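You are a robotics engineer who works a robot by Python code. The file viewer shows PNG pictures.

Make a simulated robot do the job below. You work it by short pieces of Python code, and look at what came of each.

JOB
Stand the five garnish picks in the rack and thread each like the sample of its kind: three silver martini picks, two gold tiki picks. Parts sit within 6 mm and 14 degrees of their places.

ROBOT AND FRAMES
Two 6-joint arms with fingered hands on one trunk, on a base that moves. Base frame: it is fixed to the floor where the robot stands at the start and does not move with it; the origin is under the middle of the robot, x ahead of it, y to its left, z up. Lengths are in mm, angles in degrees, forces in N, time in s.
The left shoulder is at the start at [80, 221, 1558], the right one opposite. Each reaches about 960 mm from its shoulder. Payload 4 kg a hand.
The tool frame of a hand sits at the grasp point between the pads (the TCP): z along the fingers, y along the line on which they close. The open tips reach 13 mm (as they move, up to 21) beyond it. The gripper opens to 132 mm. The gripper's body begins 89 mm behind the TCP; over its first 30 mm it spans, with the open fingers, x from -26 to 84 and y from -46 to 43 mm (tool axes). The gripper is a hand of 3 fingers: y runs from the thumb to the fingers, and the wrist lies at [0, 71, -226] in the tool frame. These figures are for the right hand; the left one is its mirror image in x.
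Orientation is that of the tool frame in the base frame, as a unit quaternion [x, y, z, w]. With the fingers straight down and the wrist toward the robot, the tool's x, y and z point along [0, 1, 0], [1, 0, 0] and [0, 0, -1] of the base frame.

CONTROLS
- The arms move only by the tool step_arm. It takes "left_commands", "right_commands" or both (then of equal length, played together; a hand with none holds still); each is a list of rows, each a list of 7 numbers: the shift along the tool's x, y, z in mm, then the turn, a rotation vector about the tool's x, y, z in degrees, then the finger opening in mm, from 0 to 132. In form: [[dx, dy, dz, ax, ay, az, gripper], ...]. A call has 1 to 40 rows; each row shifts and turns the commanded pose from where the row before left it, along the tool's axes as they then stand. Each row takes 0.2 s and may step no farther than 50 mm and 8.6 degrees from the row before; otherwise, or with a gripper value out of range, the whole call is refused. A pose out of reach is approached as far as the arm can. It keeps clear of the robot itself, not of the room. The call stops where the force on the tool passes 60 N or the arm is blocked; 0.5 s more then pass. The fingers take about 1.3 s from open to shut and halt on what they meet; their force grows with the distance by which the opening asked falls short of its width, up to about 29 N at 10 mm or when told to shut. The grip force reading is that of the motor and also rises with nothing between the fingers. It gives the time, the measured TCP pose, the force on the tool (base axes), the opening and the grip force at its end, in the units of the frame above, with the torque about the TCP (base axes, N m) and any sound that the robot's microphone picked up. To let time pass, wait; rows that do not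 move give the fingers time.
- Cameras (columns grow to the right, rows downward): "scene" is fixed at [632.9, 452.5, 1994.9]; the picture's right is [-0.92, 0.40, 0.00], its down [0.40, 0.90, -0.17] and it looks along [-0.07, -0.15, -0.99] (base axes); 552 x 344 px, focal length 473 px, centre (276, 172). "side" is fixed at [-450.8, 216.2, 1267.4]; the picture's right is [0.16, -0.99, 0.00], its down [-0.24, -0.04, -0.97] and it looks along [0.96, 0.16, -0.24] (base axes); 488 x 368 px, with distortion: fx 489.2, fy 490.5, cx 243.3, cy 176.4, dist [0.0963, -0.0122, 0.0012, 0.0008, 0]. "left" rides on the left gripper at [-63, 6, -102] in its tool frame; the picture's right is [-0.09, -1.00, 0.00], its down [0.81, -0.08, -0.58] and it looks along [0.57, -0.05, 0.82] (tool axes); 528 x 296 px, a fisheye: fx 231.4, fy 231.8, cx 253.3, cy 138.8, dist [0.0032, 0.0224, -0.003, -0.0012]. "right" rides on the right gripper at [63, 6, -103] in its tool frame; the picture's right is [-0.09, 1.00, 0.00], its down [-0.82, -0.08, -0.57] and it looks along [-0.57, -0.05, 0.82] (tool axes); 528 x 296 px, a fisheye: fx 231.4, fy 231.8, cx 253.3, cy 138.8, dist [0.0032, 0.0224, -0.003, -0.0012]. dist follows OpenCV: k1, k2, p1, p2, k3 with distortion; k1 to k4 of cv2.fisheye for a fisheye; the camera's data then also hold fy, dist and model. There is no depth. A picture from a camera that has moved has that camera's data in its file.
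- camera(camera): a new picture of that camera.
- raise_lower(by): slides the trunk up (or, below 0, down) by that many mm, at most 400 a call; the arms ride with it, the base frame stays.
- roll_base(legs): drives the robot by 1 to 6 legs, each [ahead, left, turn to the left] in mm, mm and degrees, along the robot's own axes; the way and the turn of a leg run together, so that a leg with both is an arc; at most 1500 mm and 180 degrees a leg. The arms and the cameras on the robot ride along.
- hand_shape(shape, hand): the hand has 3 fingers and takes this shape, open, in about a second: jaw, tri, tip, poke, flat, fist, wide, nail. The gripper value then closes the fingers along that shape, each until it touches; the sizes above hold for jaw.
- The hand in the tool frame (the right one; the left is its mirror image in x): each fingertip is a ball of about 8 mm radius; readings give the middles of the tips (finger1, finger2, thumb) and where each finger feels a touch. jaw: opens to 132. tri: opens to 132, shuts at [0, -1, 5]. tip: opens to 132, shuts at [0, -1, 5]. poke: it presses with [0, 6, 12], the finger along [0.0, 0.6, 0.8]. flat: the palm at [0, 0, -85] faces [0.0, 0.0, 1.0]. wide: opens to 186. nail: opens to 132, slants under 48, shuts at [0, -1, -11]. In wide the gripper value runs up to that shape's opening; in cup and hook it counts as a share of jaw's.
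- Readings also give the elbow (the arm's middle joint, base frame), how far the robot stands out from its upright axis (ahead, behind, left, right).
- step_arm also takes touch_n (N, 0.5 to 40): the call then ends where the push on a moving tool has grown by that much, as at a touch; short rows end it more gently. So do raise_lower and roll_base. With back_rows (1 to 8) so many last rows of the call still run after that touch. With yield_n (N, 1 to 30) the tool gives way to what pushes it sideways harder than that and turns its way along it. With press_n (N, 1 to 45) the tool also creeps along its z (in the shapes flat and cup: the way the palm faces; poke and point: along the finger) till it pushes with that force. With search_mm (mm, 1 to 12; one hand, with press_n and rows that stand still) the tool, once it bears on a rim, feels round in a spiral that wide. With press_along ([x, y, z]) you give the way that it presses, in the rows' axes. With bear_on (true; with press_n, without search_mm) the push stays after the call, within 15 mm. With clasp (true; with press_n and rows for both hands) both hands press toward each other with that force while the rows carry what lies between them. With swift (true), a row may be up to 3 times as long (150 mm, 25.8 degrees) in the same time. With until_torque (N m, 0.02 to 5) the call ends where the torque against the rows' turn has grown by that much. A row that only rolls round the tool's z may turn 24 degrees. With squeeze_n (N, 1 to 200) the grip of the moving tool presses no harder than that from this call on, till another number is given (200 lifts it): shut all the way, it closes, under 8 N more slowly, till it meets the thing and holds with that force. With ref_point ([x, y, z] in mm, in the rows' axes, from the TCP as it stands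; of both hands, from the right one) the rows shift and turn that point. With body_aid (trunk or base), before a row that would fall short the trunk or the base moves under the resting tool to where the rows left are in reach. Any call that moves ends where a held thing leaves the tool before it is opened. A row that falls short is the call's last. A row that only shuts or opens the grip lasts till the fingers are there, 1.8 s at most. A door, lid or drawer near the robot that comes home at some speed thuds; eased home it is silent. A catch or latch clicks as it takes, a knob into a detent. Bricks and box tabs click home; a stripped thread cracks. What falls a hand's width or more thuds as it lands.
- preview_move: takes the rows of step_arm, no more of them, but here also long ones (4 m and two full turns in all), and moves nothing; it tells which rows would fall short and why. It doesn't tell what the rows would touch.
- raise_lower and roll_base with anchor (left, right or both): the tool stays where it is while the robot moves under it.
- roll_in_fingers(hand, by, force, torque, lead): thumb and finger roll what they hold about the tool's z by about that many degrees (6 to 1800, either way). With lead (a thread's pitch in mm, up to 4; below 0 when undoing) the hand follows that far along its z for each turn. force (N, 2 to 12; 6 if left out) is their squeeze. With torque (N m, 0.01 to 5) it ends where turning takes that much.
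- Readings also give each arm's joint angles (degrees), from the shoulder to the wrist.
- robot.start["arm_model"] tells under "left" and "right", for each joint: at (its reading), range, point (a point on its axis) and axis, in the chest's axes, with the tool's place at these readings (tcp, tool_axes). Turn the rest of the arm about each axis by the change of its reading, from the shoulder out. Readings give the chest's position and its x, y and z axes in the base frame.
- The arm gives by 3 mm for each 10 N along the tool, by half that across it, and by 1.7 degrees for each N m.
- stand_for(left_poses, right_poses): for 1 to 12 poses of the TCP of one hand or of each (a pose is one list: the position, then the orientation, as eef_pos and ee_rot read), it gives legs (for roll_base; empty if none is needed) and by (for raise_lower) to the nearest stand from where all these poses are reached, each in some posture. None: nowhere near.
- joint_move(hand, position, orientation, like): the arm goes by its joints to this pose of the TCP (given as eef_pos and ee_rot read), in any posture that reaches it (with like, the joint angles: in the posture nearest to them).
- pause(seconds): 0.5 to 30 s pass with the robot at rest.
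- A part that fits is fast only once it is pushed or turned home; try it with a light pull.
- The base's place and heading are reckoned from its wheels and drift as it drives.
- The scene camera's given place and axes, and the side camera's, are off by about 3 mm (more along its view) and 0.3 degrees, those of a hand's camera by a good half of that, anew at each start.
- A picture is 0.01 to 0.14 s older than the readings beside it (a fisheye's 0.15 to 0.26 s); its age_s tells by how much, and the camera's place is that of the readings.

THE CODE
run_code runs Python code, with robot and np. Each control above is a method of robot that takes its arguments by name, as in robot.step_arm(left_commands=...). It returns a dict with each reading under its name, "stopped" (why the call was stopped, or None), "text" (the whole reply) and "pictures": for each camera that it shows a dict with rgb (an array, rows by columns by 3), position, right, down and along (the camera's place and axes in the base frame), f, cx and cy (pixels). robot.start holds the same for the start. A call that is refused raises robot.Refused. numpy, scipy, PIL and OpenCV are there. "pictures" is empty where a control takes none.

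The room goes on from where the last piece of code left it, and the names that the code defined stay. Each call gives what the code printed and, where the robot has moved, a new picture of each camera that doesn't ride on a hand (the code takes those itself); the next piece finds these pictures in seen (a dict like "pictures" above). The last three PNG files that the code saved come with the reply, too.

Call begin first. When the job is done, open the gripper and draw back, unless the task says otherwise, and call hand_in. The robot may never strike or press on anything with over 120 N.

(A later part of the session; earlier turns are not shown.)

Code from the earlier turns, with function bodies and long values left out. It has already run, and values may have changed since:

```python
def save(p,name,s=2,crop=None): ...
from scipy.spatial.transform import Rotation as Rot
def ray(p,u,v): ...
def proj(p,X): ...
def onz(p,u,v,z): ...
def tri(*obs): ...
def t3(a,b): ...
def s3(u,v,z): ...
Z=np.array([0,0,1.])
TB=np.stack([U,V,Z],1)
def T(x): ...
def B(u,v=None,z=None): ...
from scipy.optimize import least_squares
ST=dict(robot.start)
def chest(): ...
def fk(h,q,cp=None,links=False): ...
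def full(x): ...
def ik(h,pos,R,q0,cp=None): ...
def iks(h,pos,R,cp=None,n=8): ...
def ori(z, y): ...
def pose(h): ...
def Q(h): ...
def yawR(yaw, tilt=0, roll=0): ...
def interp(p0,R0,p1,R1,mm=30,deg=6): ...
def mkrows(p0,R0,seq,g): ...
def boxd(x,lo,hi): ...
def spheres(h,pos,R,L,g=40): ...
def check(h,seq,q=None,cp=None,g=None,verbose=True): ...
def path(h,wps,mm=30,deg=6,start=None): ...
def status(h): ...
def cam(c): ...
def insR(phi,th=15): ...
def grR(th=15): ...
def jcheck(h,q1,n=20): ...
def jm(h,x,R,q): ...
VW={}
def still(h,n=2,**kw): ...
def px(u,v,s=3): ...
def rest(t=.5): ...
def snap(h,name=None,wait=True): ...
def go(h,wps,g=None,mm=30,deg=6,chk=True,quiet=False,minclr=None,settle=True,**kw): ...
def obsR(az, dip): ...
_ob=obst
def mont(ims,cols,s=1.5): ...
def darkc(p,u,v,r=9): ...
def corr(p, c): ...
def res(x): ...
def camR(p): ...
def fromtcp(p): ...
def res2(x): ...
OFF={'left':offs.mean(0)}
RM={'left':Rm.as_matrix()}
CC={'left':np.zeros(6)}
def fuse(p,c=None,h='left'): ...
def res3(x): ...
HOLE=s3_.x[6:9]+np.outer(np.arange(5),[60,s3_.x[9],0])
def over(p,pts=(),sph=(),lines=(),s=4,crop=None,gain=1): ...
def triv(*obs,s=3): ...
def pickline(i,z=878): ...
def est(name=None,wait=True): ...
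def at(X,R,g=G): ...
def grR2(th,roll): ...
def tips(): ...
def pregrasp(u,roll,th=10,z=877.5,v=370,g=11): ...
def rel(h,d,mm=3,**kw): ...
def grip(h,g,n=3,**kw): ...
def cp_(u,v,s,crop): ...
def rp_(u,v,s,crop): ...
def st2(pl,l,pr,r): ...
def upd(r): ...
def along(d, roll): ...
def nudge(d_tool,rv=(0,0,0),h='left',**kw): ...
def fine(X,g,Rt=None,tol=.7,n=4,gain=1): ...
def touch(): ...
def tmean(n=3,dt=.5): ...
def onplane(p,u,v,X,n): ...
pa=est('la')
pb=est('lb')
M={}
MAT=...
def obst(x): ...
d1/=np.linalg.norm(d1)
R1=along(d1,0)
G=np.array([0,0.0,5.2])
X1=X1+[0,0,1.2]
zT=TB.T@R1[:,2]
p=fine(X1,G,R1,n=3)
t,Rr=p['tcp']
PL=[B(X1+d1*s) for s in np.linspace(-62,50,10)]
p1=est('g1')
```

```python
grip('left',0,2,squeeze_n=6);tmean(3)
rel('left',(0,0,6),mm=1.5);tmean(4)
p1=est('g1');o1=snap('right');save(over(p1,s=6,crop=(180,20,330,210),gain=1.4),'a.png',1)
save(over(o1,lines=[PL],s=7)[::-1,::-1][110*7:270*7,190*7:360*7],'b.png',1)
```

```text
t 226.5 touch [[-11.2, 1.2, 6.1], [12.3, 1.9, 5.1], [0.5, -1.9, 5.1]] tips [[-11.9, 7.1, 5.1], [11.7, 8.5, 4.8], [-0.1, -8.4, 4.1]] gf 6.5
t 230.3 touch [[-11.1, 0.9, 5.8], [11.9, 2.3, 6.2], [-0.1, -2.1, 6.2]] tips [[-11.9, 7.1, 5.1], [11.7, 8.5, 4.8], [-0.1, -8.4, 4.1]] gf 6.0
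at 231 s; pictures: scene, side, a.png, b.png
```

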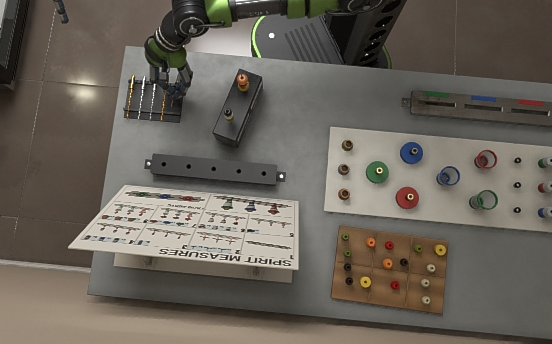

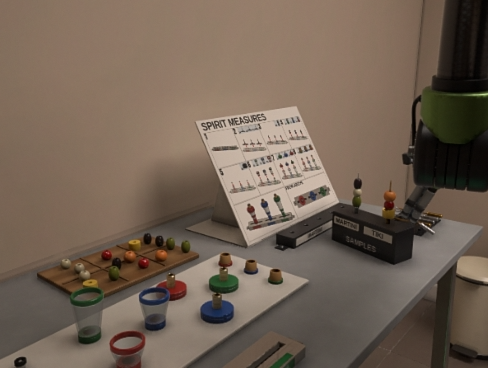

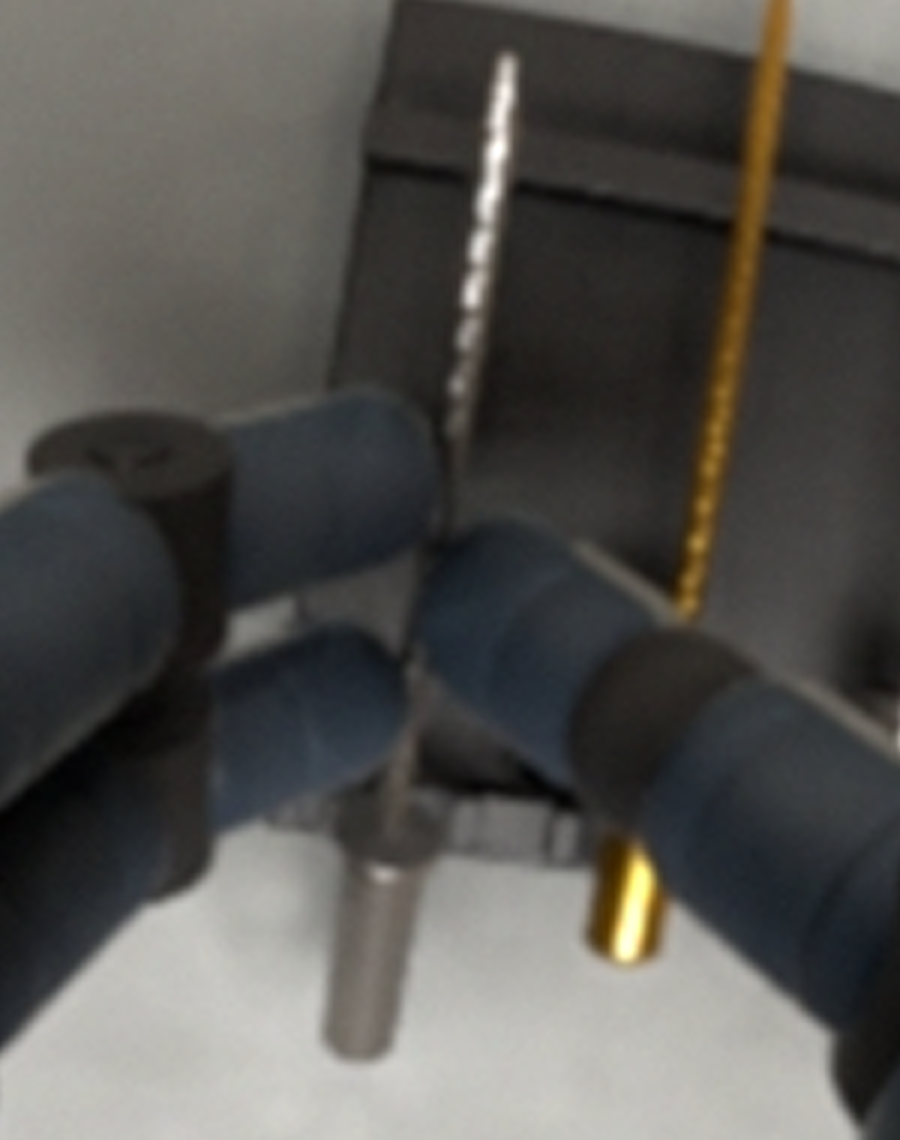

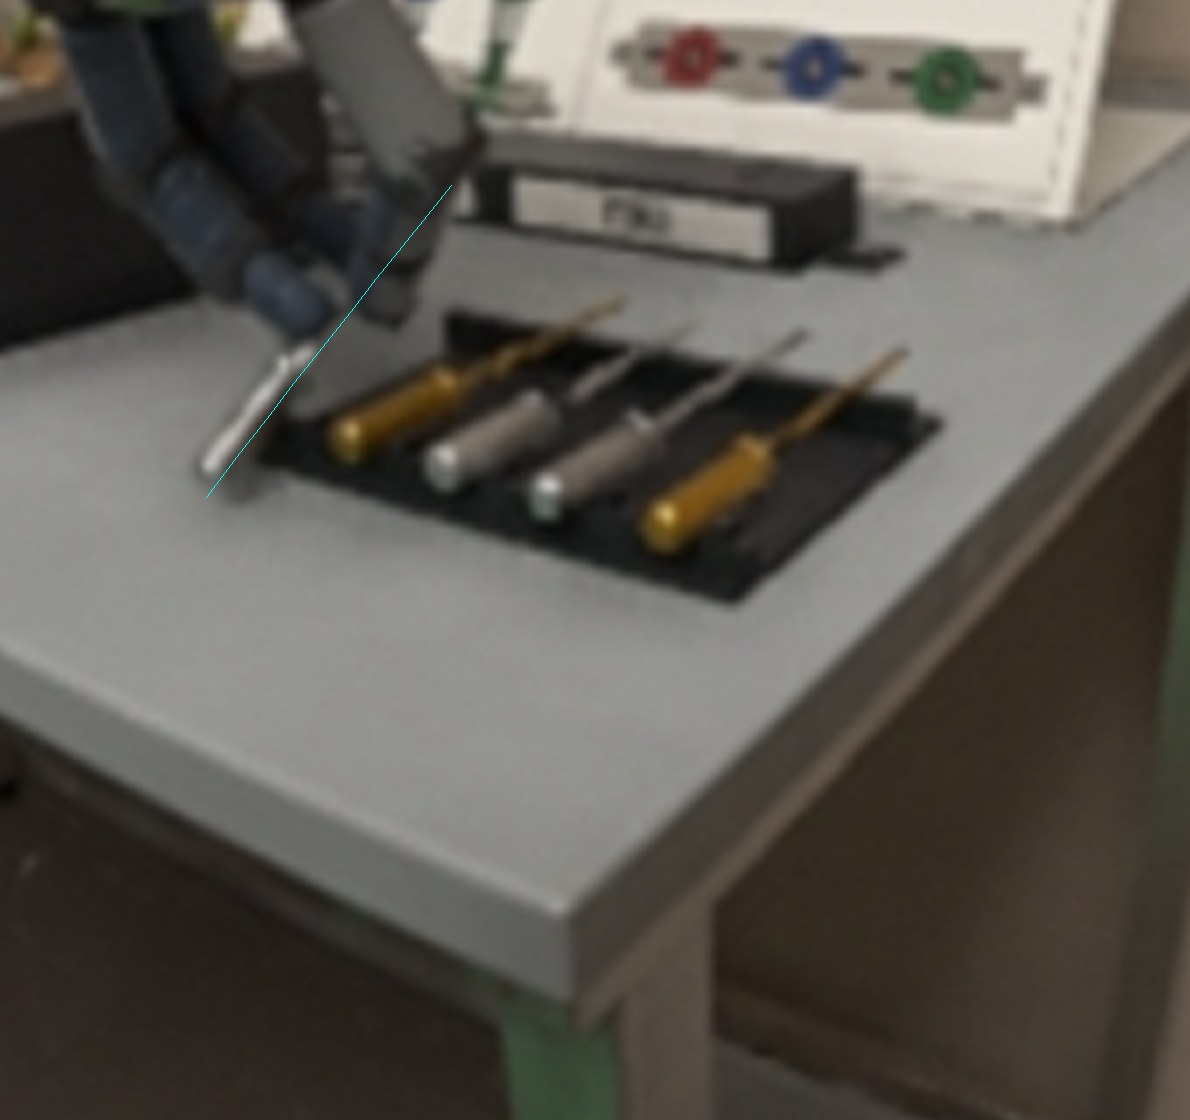

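```python
for i in range(4): tmean(4)
p2=est('g2');save(np.hstack([over(p,s=6,crop=(210,20,290,210),gain=1.4) for p in(p1,p2)]),'a.png',1)
```

```text
t 233.4 touch [[-11.0, 1.2, 5.8], [12.2, 2.0, 6.1], [-0.2, -2.1, 5.9]] tips [[-11.9, 7.1, 5.1], [11.7, 8.5, 4.8], [-0.1, -8.4, 4.1]] gf 5.8
t 235.4 touch [[-10.9, 1.1, 5.7], [11.8, 1.8, 6.2], [0.2, -2.1, 5.8]] tips [[-11.9, 7.1, 5.1], [11.7, 8.5, 4.8], [-0.1, -8.4, 4.1]] gf 5.9
t 237.4 touch [[-10.9, 0.1, 4.8], [12.0, 2.0, 6.8], [-1.0, -1.9, 5.8]] tips [[-11.5, 5.6, 4.6], [11.7, 8.5, 4.8], [-0.1, -8.4, 4.1]] gf 6.2
t 239.5 touch [[-10.7, 0.2, 4.8], [12.0, 1.8, 7.0], [-0.9, -1.8, 5.7]] tips [[-11.6, 6.8, 4.3], [11.7, 8.5, 4.8], [-0.1, -8.4, 4.1]] gf 6.0
at 240 s; pictures: scene, side, a.png
```

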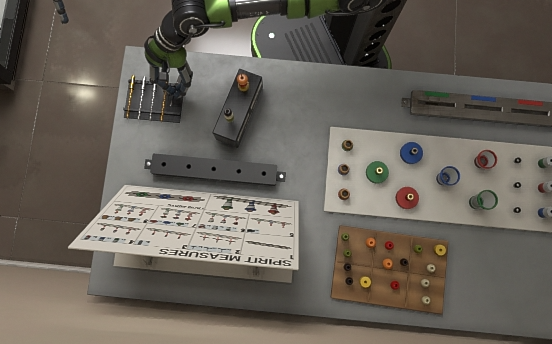

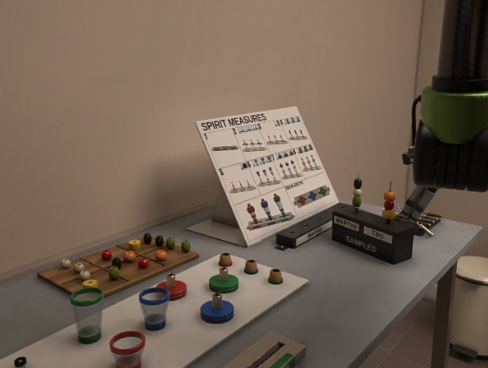

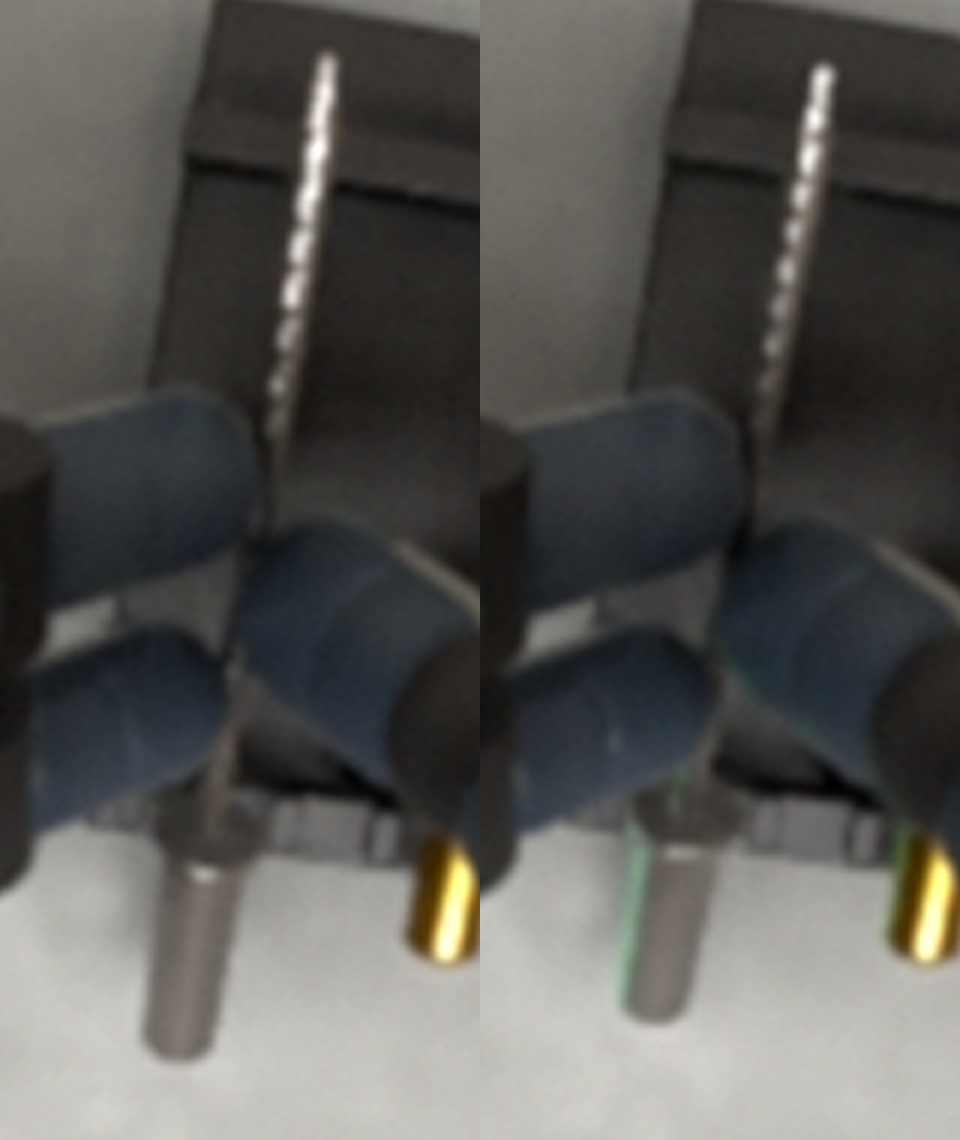

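```python
rel('left',(0,0,-4.5),mm=1);tmean(2)
for g in [3.5,7,12]: grip('left',g,2)
G=np.array([0,0.3,3.9])
p=fine(X1,G,R1,n=3,tol=.5);t,Rr=p['tcp']
save(over(p,lines=[PL],pts=[t+Rr@G],s=6,crop=(180,20,330,210),gain=1.4),'a.png',1)
```

```text
t 242.8 touch [[-11.1, 1.0, 5.2], [12.0, 0.4, 6.2], [0.5, -2.4, 5.6]] tips [[-11.6, 6.8, 4.3], [11.6, 7.7, 4.8], [-0.1, -8.4, 4.1]] gf 6.0
 err [ 1.32 -0.32  3.31] [ 0.29 -0.07  0.19]
 err [ 0.99 -0.67  0.31] [-0.4  -0.14 -0.16]
 err [-2.68  0.51 -0.  ] [ 0.18  0.23 -0.07]
at 248 s; pictures: scene, side, a.png
```

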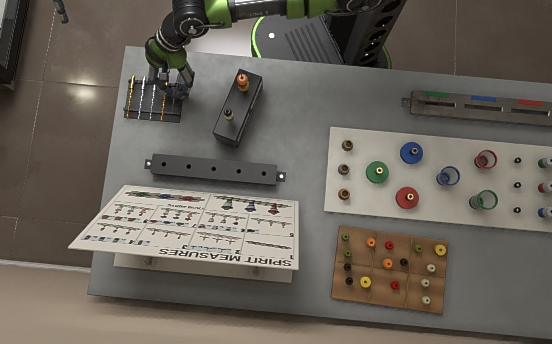

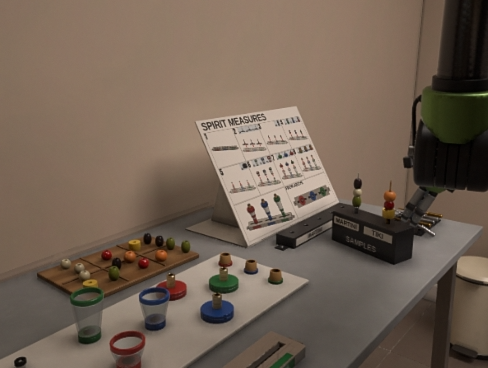

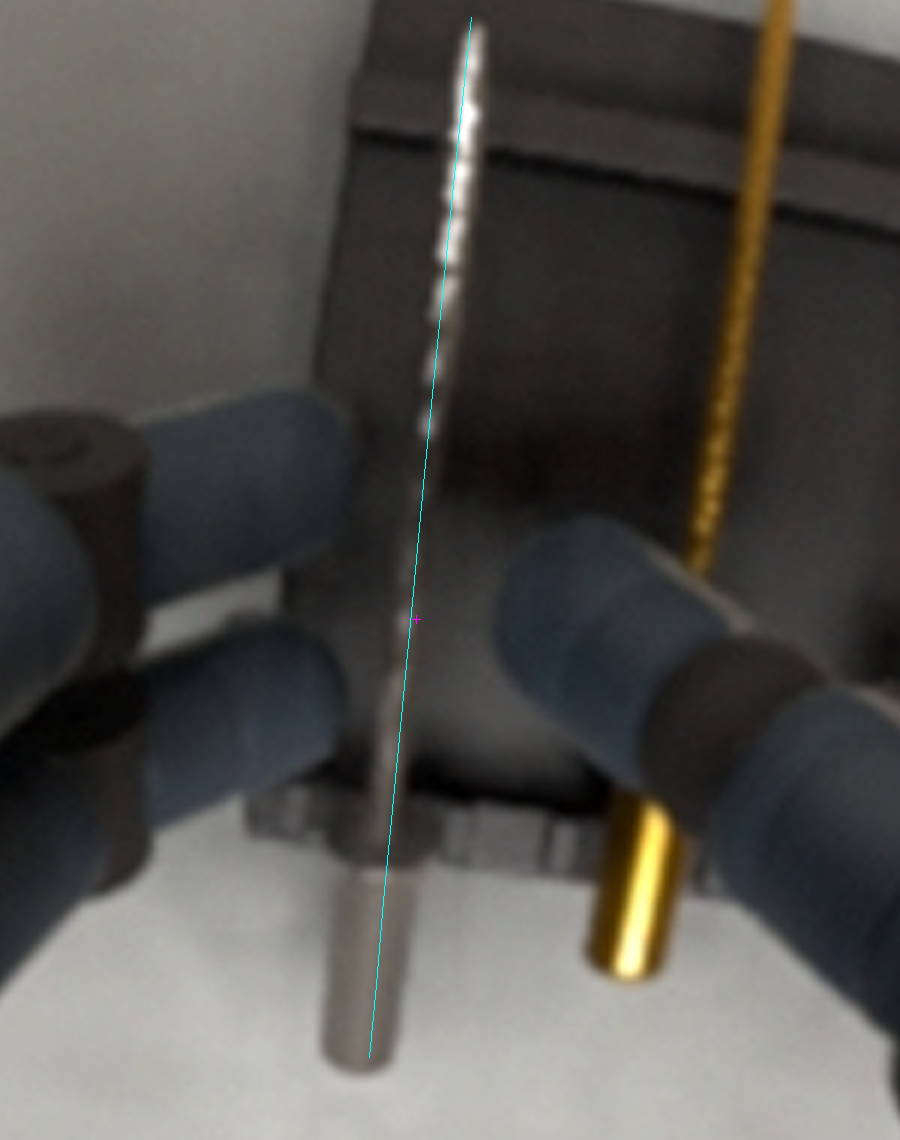

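```python
nudge((-.5,.7,0));rest()
grip('left',6,2,squeeze_n=3);touch();grip('left',0,1,squeeze_n=3);tmean(5)
```

```text
t 250.4 w 5.6 gf 0.1 tips [[-11.6, 10.5, 5.4], [11.6, 11.1, 5.2], [-0.5, -12.0, 3.7]] touch None
t 253.9 touch [[-11.0, 1.2, 2.6], [12.2, 2.1, 2.9], [-0.0, -0.9, 3.0]] tips [[-12.6, 7.7, 5.0], [12.5, 7.1, 5.0], [-0.4, -9.4, 3.7]] gf 3.1
at 254 s; pictures: scene, side
```

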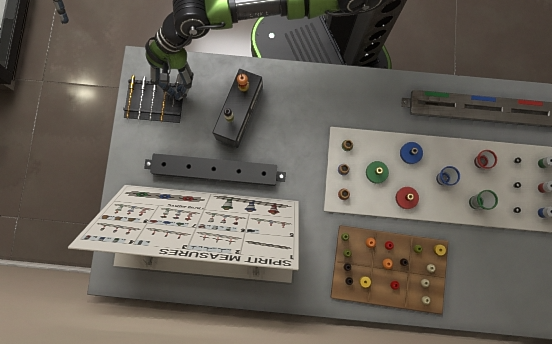

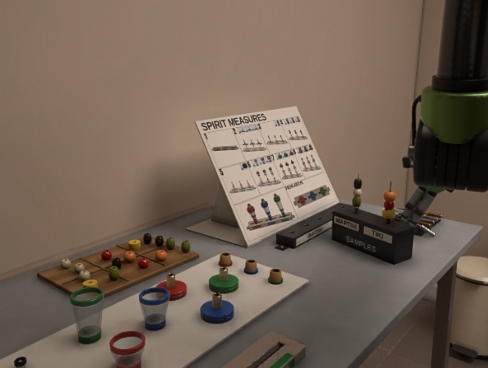

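```python
def tget(n=4,dt=.5):
    a=[]
    for i in range(n):
        rest(dt);x=ST.get('left_touch')
        if x is not None and len(x)==3 and all(y is not None and len(y)==3 for y in x): a.append(x)
        else: print('  touch',x)
    return np.mean(a,0) if len(a)>=n-1 else None
def seat(zt=4.2,slope=-.6,n=5,tol=.5):
    # zt: wanted mean touch z ; slope: wanted z(f2)-z(f1)
    for i in range(n):
        a=tget(5)
        if a is None: return None
        zm=(a[0,2]+a[1,2]+2*a[2,2])/4;sl=a[1,2]-a[0,2];print('z %.2f slope %.2f'%(zm,sl),a.round(1).tolist())
        if (abs(zm-zt)<tol and abs(sl-slope)<.8) or i==n-1: return a
        grip('left',7,2)
        dz=(zm-zt)*1.1;ang=np.clip(np.degrees((slope-sl)/24)*.7,-3,3) if abs(sl-slope)>.5 else 0
        nudge((0,0,dz),(0,ang,0));rest()
        grip('left',0,1,squeeze_n=3)
a=seat()
```

```text
z 2.95 slope 0.84 [[-11.3, 1.1, 2.4], [12.1, 2.3, 3.3], [0.0, -1.0, 3.1]]
z 5.23 slope -1.00 [[-11.2, 0.9, 5.9], [11.8, 2.1, 4.9], [-0.3, -0.9, 5.0]]
z 3.23 slope -1.18 [[-11.2, 0.7, 3.9], [11.9, 1.9, 2.7], [0.2, -1.1, 3.1]]
z 5.03 slope 0.20 [[-11.7, 1.2, 4.9], [11.7, 0.7, 5.1], [-0.0, -2.2, 5.0]]
z 4.34 slope -0.86 [[-11.8, 1.8, 4.9], [11.5, 2.3, 4.0], [-0.2, -0.8, 4.2]]
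at 281 s; pictures: scene, side
```

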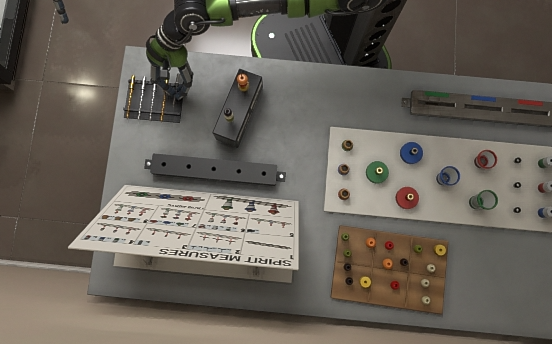

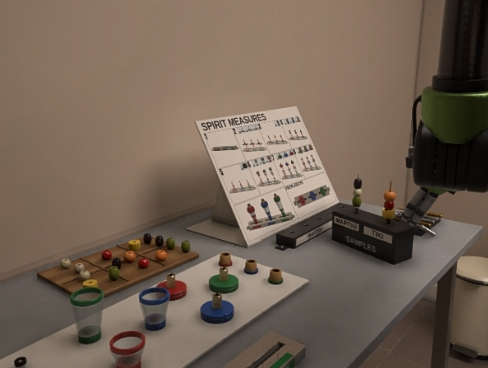

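```python
grip('left',0,2,squeeze_n=5);tmean(3)
rel('left',(0,0,10),mm=2);p1=est('g1')
for i in range(6): tmean(4)
p2=est('g2');save(np.hstack([over(p,s=6,crop=(210,10,290,210),gain=1.4) for p in(p1,p2)]),'a.png',1)
o1=snap('right');save(over(o1,lines=[PL],s=7)[::-1,::-1][110*7:270*7,190*7:360*7],'b.png',1)
```

```text
t 282.5 touch [[-12.1, 2.0, 5.1], [11.2, 1.8, 4.0], [-0.2, -1.1, 4.1]] tips [[-12.7, 8.6, 5.0], [11.4, 8.5, 4.6], [0.5, -8.5, 3.6]] gf 5.4
t 286.9 touch [[-12.0, 2.0, 4.3], [11.4, 0.9, 5.2], [-0.1, -1.2, 3.9]] tips [[-12.7, 8.6, 5.0], [11.4, 8.5, 4.6], [0.5, -8.5, 3.6]] gf 5.0
t 289.0 touch [[-12.2, 2.0, 4.0], [11.2, 1.0, 5.2], [0.0, -0.8, 4.0]] tips [[-12.7, 8.6, 5.0], [11.4, 8.5, 4.6], [0.5, -8.5, 3.6]] gf 4.5
t 291.0 touch [[-12.5, 2.0, 3.9], [11.1, 0.7, 5.2], [0.2, -0.6, 4.1]] tips [[-12.7, 8.6, 5.0], [11.4, 8.5, 4.6], [0.5, -8.5, 3.6]] gf 5.2
t 293.0 touch [[-11.8, 1.8, 4.1], [11.0, 0.9, 4.8], [0.0, -1.2, 3.8]] tips [[-12.7, 8.6, 5.0], [11.4, 8.5, 4.6], [0.5, -8.5, 3.6]] gf 5.1
t 295.1 touch [[-12.2, 2.0, 4.2], [10.8, 1.0, 4.7], [0.2, -1.0, 4.0]] tips [[-12.7, 8.6, 5.0], [11.4, 8.5, 4.6], [0.5, -8.5, 3.6]] gf 5.5
t 297.1 touch [[-12.1, 2.2, 4.1], [10.8, 1.0, 5.0], [0.1, -1.0, 3.5]] tips [[-12.7, 8.6, 5.0], [11.4, 8.5, 4.6], [0.5, -8.5, 3.6]] gf 5.0
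at 298 s; pictures: scene, side, a.png, b.png
```

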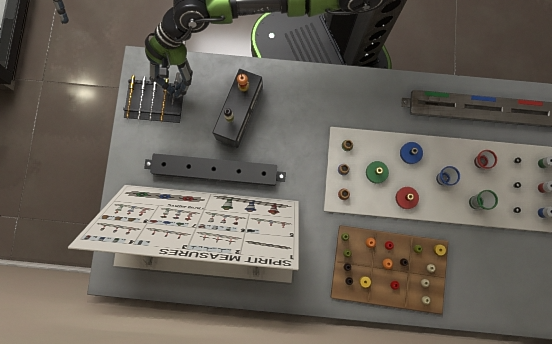

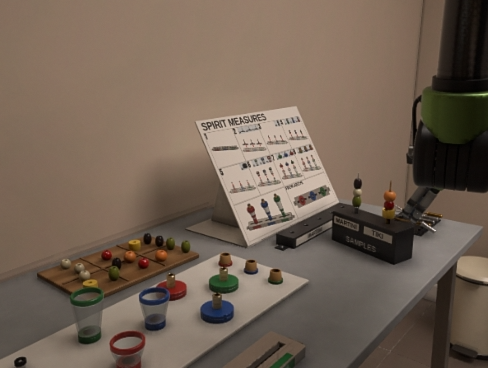

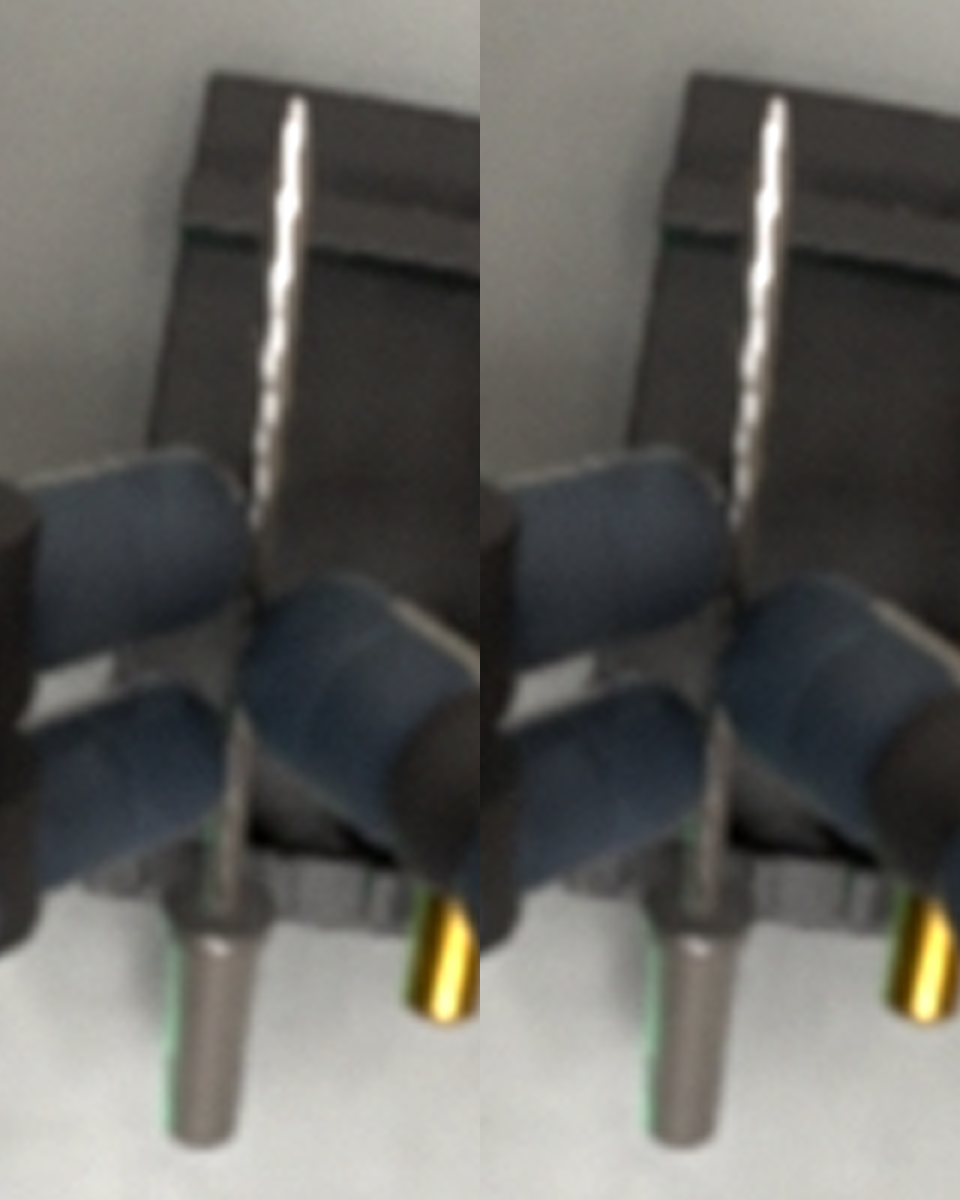

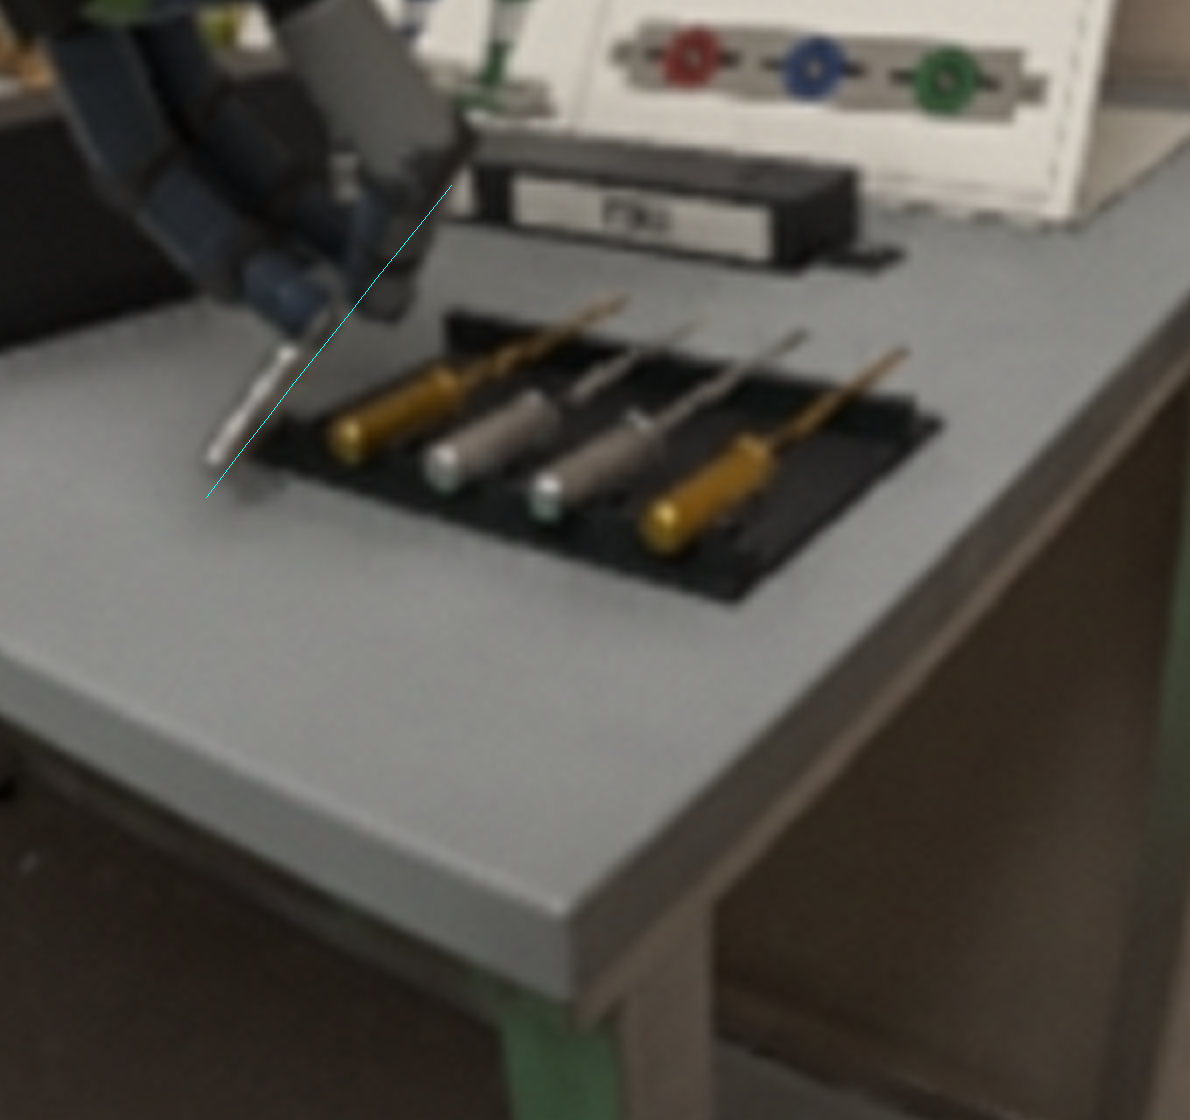

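```python
status('left')
E=np.array([60,0,7.])
t,Rr=pose('left');e0=T(t+Rr@E);print(e0)
def tiltR(inc,phi):
    # pick inclination inc above the horizontal, leaning toward azimuth phi
    return insR(phi,90-inc)
w=[(at(e0+[0,0,6],tiltR(38,90),E),tiltR(38,90)),(at(e0+[0,0,8],tiltR(50,85),E),tiltR(50,85))]
check('left',path('left',w),g=3)
go('left',w[:1],mm=6,deg=2,minclr=3);tmean(3)
go('left',w[1:],mm=6,deg=2,minclr=3);tmean(3)
```

```text
left T [616.19 344.41 903.8 ] z [-0.031, 0.459, -0.888] y [-0.998, -0.068, -0.001] F [0.78 0.66 0.7 ] w 0.0 gf 5.1 q [-16.  -3.  94. -20. -48. 169.] t 298.1
[619.58 294.48 869.98]
ikerr 9.7 {'table': 31, 'wall': 483, 'sign': 223, 'box': 107, 'smp': 87, 'mat': 273} 
 qend [-26.  -6.  93. -43. -43. 172.] min [-26.  -6.  93. -43. -47. 170.] max [-19.  -3.  94. -26. -43. 172.] maxstep 6.0
left T [618.74 337.72 918.5 ] z [-0.002, 0.615, -0.789] y [-1.0, 0.004, 0.006] F [-0.54  0.16 -0.1 ] w 0.0 gf 4.8 q [-22.  -4.  94. -33. -46. 172.] t 300.3
t 301.8 touch [[-11.3, 1.3, 3.8], [12.2, 2.0, 4.8], [0.3, -1.1, 4.5]] tips [[-12.7, 8.6, 5.0], [11.5, 8.0, 6.2], [0.5, -8.5, 3.6]] gf 5.1
ikerr 9.7 {'table': 39, 'wall': 488, 'sign': 230, 'box': 110, 'smp': 99, 'mat': 274} 
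 qend [-26.  -6.  93. -43. -43. 172.] min [-26.  -6.  93. -43. -45. 172.] max [-22.  -4.  94. -34. -43. 172.] maxstep 2.0
Traceback (most recent call last):
  File "code53", line 11, in <module>
    go('left',w[1:],mm=6,deg=2,minclr=3);tmean(3)
    ~~^^^^^^^^^^^^^^^^^^^^^^^^^^^^^^^^^^
  File "code13", line 8, in go
    check(h,seq); raise RuntimeError('ik/clearance')
                  ^^^^^^^^^^^^^^^^^^^^^^^^^^^^^^^^^^
RuntimeError: ik/clearance
at 302 s; pictures: scene, side
```

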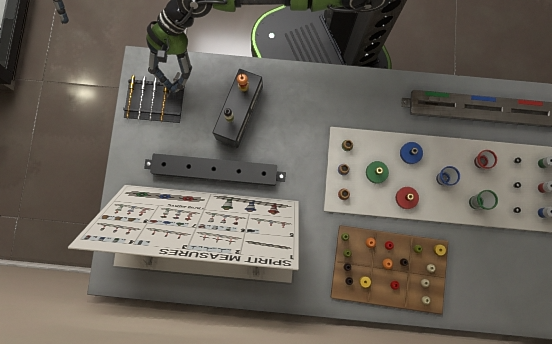

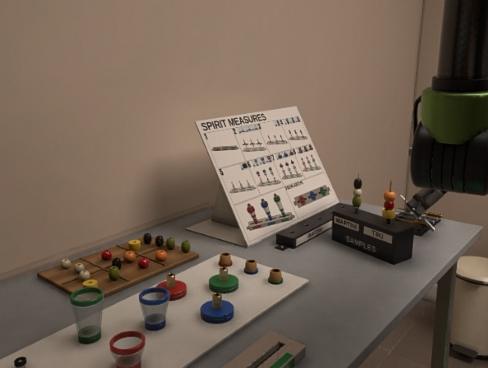

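```python
CARRY=[((630,400,965),tiltR(38,70)),((635,490,1000),tiltR(45,40)),((610,525,1010),tiltR(70,22)),((470,527,1010),tiltR(80,22)),((390,527,1000),tiltR(87,45)),((382,526,985),tiltR(88,62))]
q=Q('left');st=pose('left')
for w in CARRY:
    seq=path('left',[w],start=st,mm=15,deg=3);e,b,q=check('left',seq,q=q,g=3);st=seq[-1]
```

```text
ikerr 0.0 {'table': 44, 'wall': 421, 'sign': 186, 'box': 108, 'smp': 72, 'mat': 268} 
 qend [ -5.  -5. 103.   8. -45. 119.] min [-19.  -5.  96. -27. -45. 119.] max [ -5.  -4. 103.   8. -43. 165.] maxstep 8.0
ikerr 0.0 {'table': 87, 'wall': 331, 'sign': 127, 'box': 106, 'smp': 56, 'mat': 245} 
 qend [ 18.   2.  98.  49. -69.  61.] min [ -3.  -5.  98.  13. -69.  61.] max [ 18.   2. 103.  49. -46. 113.] maxstep 7.0
ikerr 0.0 {'table': 119, 'wall': 268, 'sign': 98, 'box': 79, 'smp': 25, 'mat': 190} 
 qend [ 33.   4.  83.  75. -81.  13.] min [ 19.   1.  83.  52. -81.  13.] max [ 33.   4.  97.  75. -69.  56.] maxstep 5.0
ikerr 0.0 {'table': 120, 'wall': 269, 'sign': 94, 'box': 67, 'smp': 15, 'mat': 98} 
 qend [  54.   -2.   84.   81. -100.   -3.] min [  35.   -2.   84.   76. -100.   -3.] max [ 54.   3.  85.  81. -83.  11.] maxstep 2.0
ikerr 0.0 {'table': 85, 'wall': 281, 'sign': 91, 'box': 81, 'smp': 47, 'mat': 57} 
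 qend [ 64. -14.  89.  88. -88. -13.] min [ 55. -14.  85.  81. -99. -13.] max [ 64.  -4.  89.  88. -88.  -4.] maxstep 2.0
ikerr 0.0 {'table': 66, 'wall': 299, 'sign': 85, 'box': 74, 'smp': 66, 'mat': 53} 
 qend [ 56. -21.  91.  99. -64. -21.] min [ 56. -21.  90.  89. -84. -21.] max [ 63. -16.  91.  99. -64. -14.] maxstep 4.0
at 302 s; pictures: none, as the robot has not moved
```

```python
CARRY=[((630,400,965),tiltR(38,70)),((635,495,1000),tiltR(45,40)),((610,545,1010),tiltR(70,22)),((470,548,1010),tiltR(80,22)),((390,535,1000),tiltR(87,45)),((382,526,985),tiltR(88,62))]
def carry(ws):
    for w in ws:
        r=go('left',[w],mm=12,deg=2.5,minclr=10,quiet=True)
        a=tget(2,.5)
        print(T(pose('left')[0]),None if a is None else a[:,2].round(1))
        if r['stopped'] or a is None or np.abs(a[:,2]-4.4).max()>2.4: raise RuntimeError('grip')
carry(CARRY)
p1=est('i1');status('left')
save(over(p1,pts=[B(h) for h in HOLE],s=3,gain=1.3),'a.png',1)
```

```text
[630.58 399.43 964.3 ] [4.2 5.2 4.2]
[ 634.14  495.77 1000.9 ] [3.6 4.8 4.2]
[ 610.69  545.65 1009.9 ] [3.8 4.6 4.4]
[ 467.46  548.89 1010.1 ] [3.6 5.  3.8]
[ 392.5   534.44 1000.1 ] [4.1 4.9 3.5]
[381.47 527.32 983.6 ] [5.1 6.5 5. ]
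left T [381.63 527.36 982.52] z [0.466, 0.884, -0.039] y [-0.884, 0.467, 0.003] F [-0.1  -0.85  0.1 ] w 0.0 gf 5.6 q [ 56. -22.  91.  98. -64. -21.] t 327.1
at 327 s; pictures: scene, side, a.png
```

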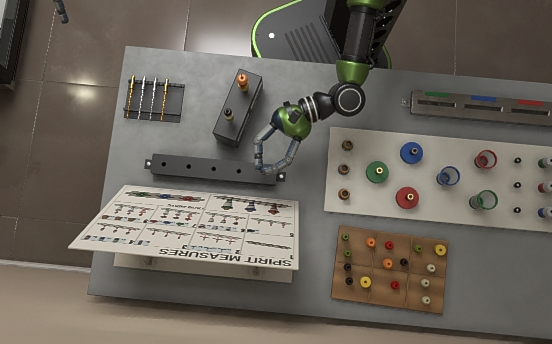

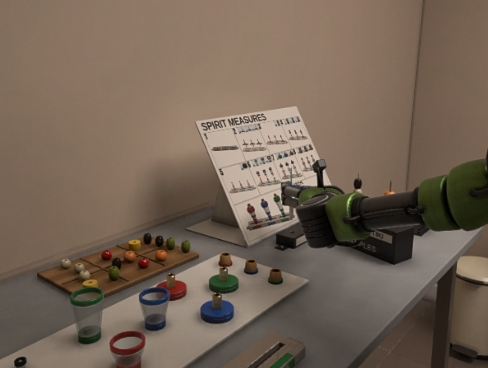

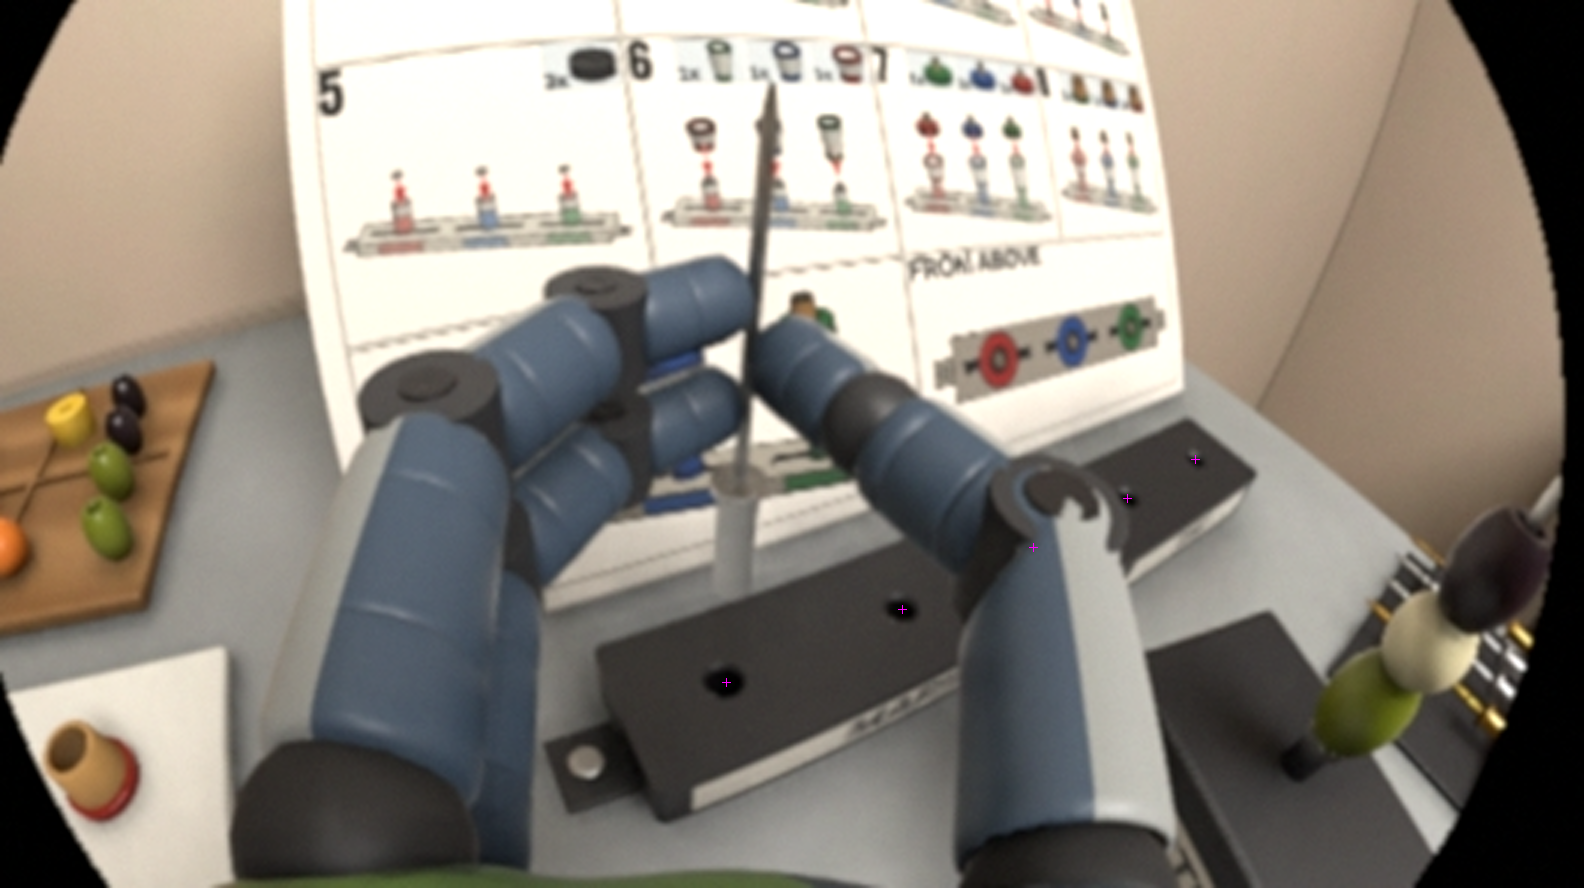

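```python
tmean(3)
go('left',[((380,519,953),tiltR(87,62))],mm=6,minclr=3);tmean(3)
p1=est('i2')
def ring(X,r,n=Z):
    a=np.cross(n,[1,0.1,0]);a/=np.linalg.norm(a);b=np.cross(n,a)
    return [X+r*(a*np.cos(t)+b*np.sin(t)) for t in np.linspace(0,6.283,30)]
save(np.hstack([over(p1,s=7,crop=(215,10,285,230),gain=1.3)[:1500],np.vstack([over(p1,s=10,crop=(215,150,285,225),gain=2.2),over(p1,lines=[ring(B(HOLE[0]),5.2)],s=10,crop=(215,150,285,225),gain=2.2)])]),'a.png',1)
```

```text
t 328.6 touch [[-11.8, 1.9, 5.0], [11.2, 0.7, 5.6], [0.1, -1.0, 5.2]] tips [[-12.2, 8.0, 4.8], [11.9, 7.9, 5.1], [-0.4, -7.8, 4.3]] gf 5.2
left T [380.94 519.6  954.8 ] z [0.468, 0.882, -0.046] y [-0.883, 0.469, -0.002] F [ 0.68  0.83 -0.5 ] w 0.0 gf 4.5 q [ 56. -21.  85. 100. -65. -25.] t 330.7
t 332.2 touch [[-11.6, 1.9, 5.0], [10.7, 0.6, 5.6], [-0.2, -1.0, 5.0]] tips [[-12.2, 8.0, 4.8], [11.9, 7.9, 5.1], [-0.4, -7.8, 4.3]] gf 4.9
at 333 s; pictures: scene, side, a.png
```

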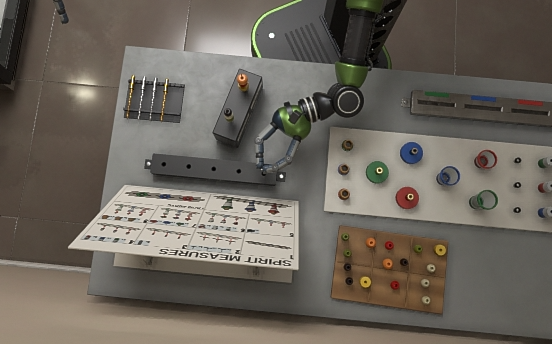

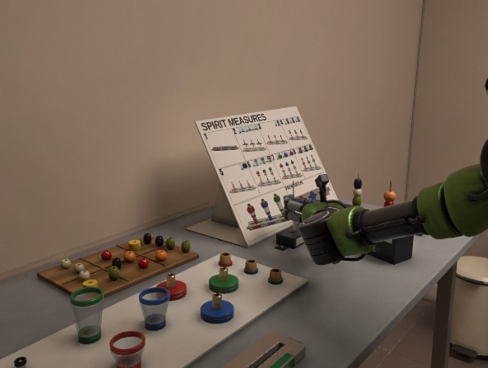

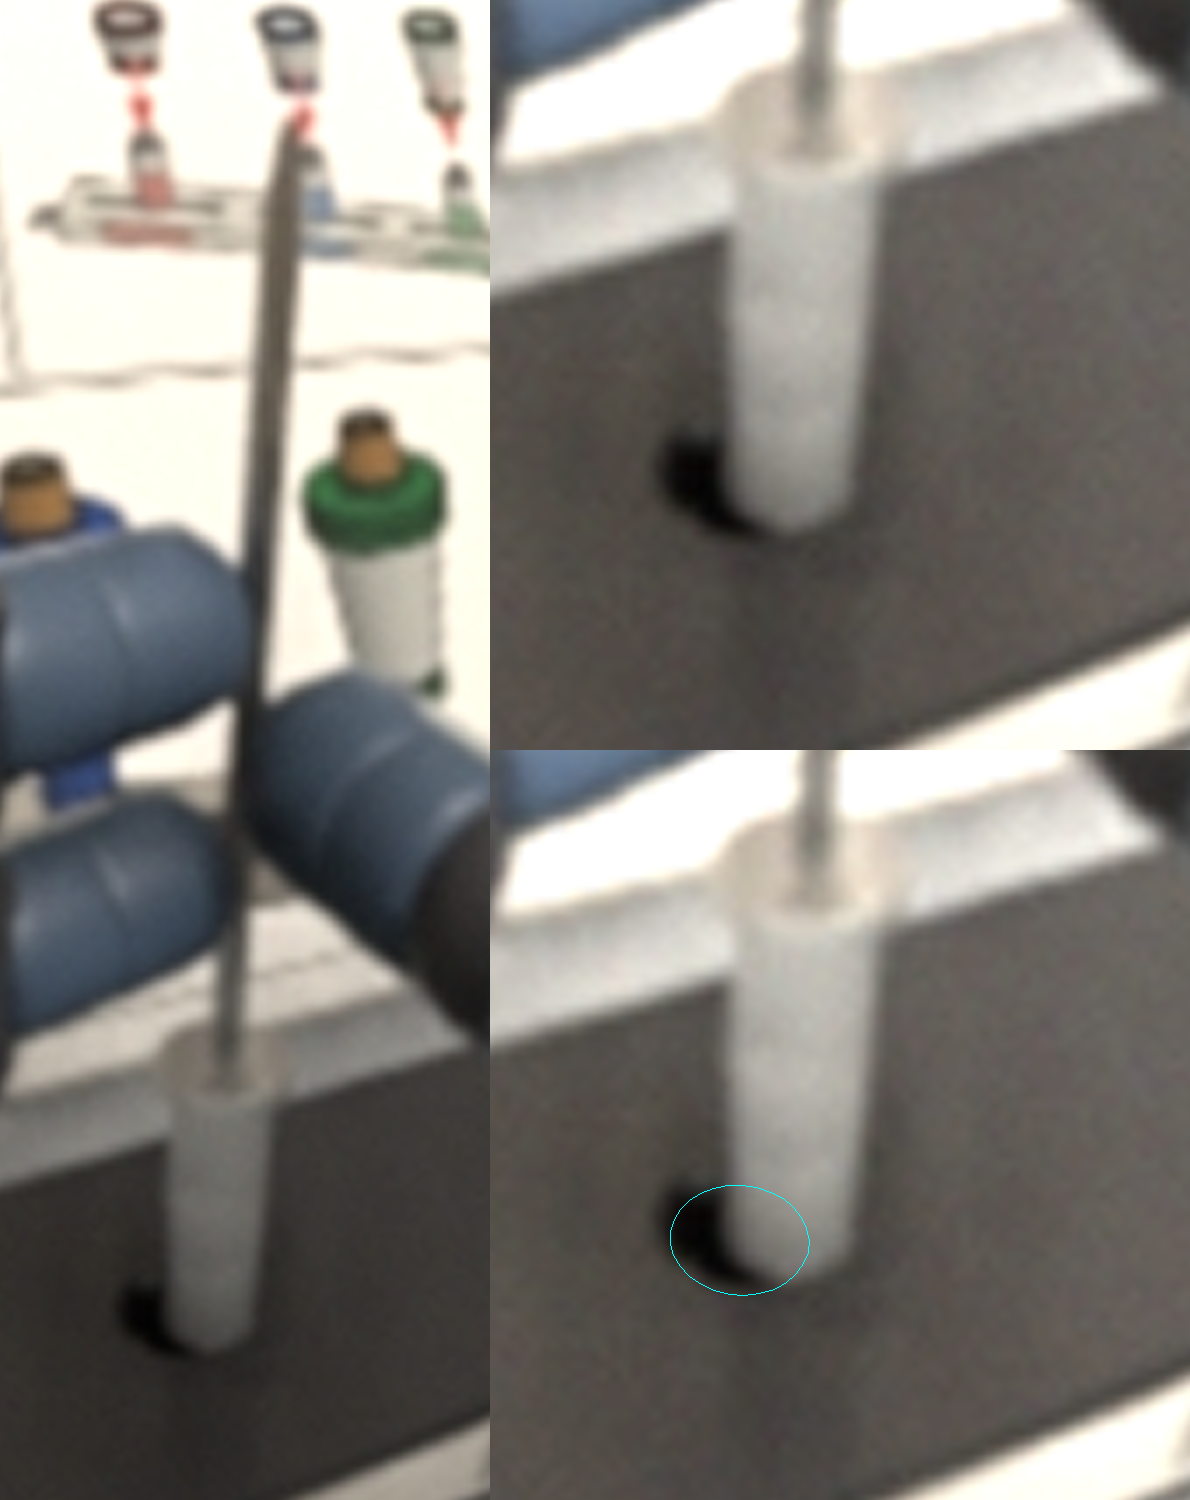

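```python
def toolcam(h='left'):
    o=dict(VW['c1']);c=CC[h];o['position']=OFF[h]+c[:3];M=Rot.from_rotvec(np.radians(c[3:6])).as_matrix()@RM[h];o['right'],o['down'],o['along']=M.T;return o
TC=toolcam()
def fitpick(tip,col,bot,z0,slope,sz=.4,ss=.03):
    # bot: nearest point of the lower rim
    def pts(x):
        d=np.array([1,x[3],x[4]]);d/=np.linalg.norm(d);c=np.array([0,x[1],x[2]])+d*x[0]
        return c-78.5*d,c,c+x[5]*d,d
    def f(x):
        a,b,c,d=pts(x)
        return np.r_[(proj(TC,a)-tip)/[.4,1.],(proj(TC,b)-col)/[.4,.7],(proj(TC,c+[0,0,-3.8])-bot)/[.3,.5],(x[2]-z0)/sz,(x[4]-slope)/ss,(x[5]-33.5)/1]
    s=least_squares(f,[27,0,5,0,0,33.5]);a,b,c,d=pts(s.x);print('fit',s.x,'res',s.fun.round(1),'\n end',c,'d',d.round(3).tolist());return c,d
E,dE=fitpick((256.7,26.4),(246.8,162.6),(244.5,202.8),5.4,.033)
t,Rr=p1['tcp'];print('end',T(t+Rr@E),'axis',TB.T@(Rr@dE),'hole',HOLE[0])
print('hole seen',T(onz(p1,*cp_(730-490,1232-750,10,(215,150)),884.5)))
p0=fuse(VW['i1']);print(T(onz(p0,*px(724,679),884.5)),T(onz(p0,*px(901,606),884.5)))
```

```text
fit [28.38 -0.18  5.18 -0.03 -0.03 33.75] res [-0.1  0.8  0.5 -0.8 -0.3 -0.2 -0.6 -2.   0.2] 
 end [62.09 -1.89  3.59] d [0.999, -0.027, -0.026]
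end [382.86 518.84 892.28] axis [-0.01 -0.08 -1.  ] hole [382.51 525.51 884.51]
hole seen [382.13 526.36 884.5 ]
[382.5  526.68 884.5 ] [443.   526.95 884.5 ]
at 333 s; pictures: none, as the robot has not moved
```

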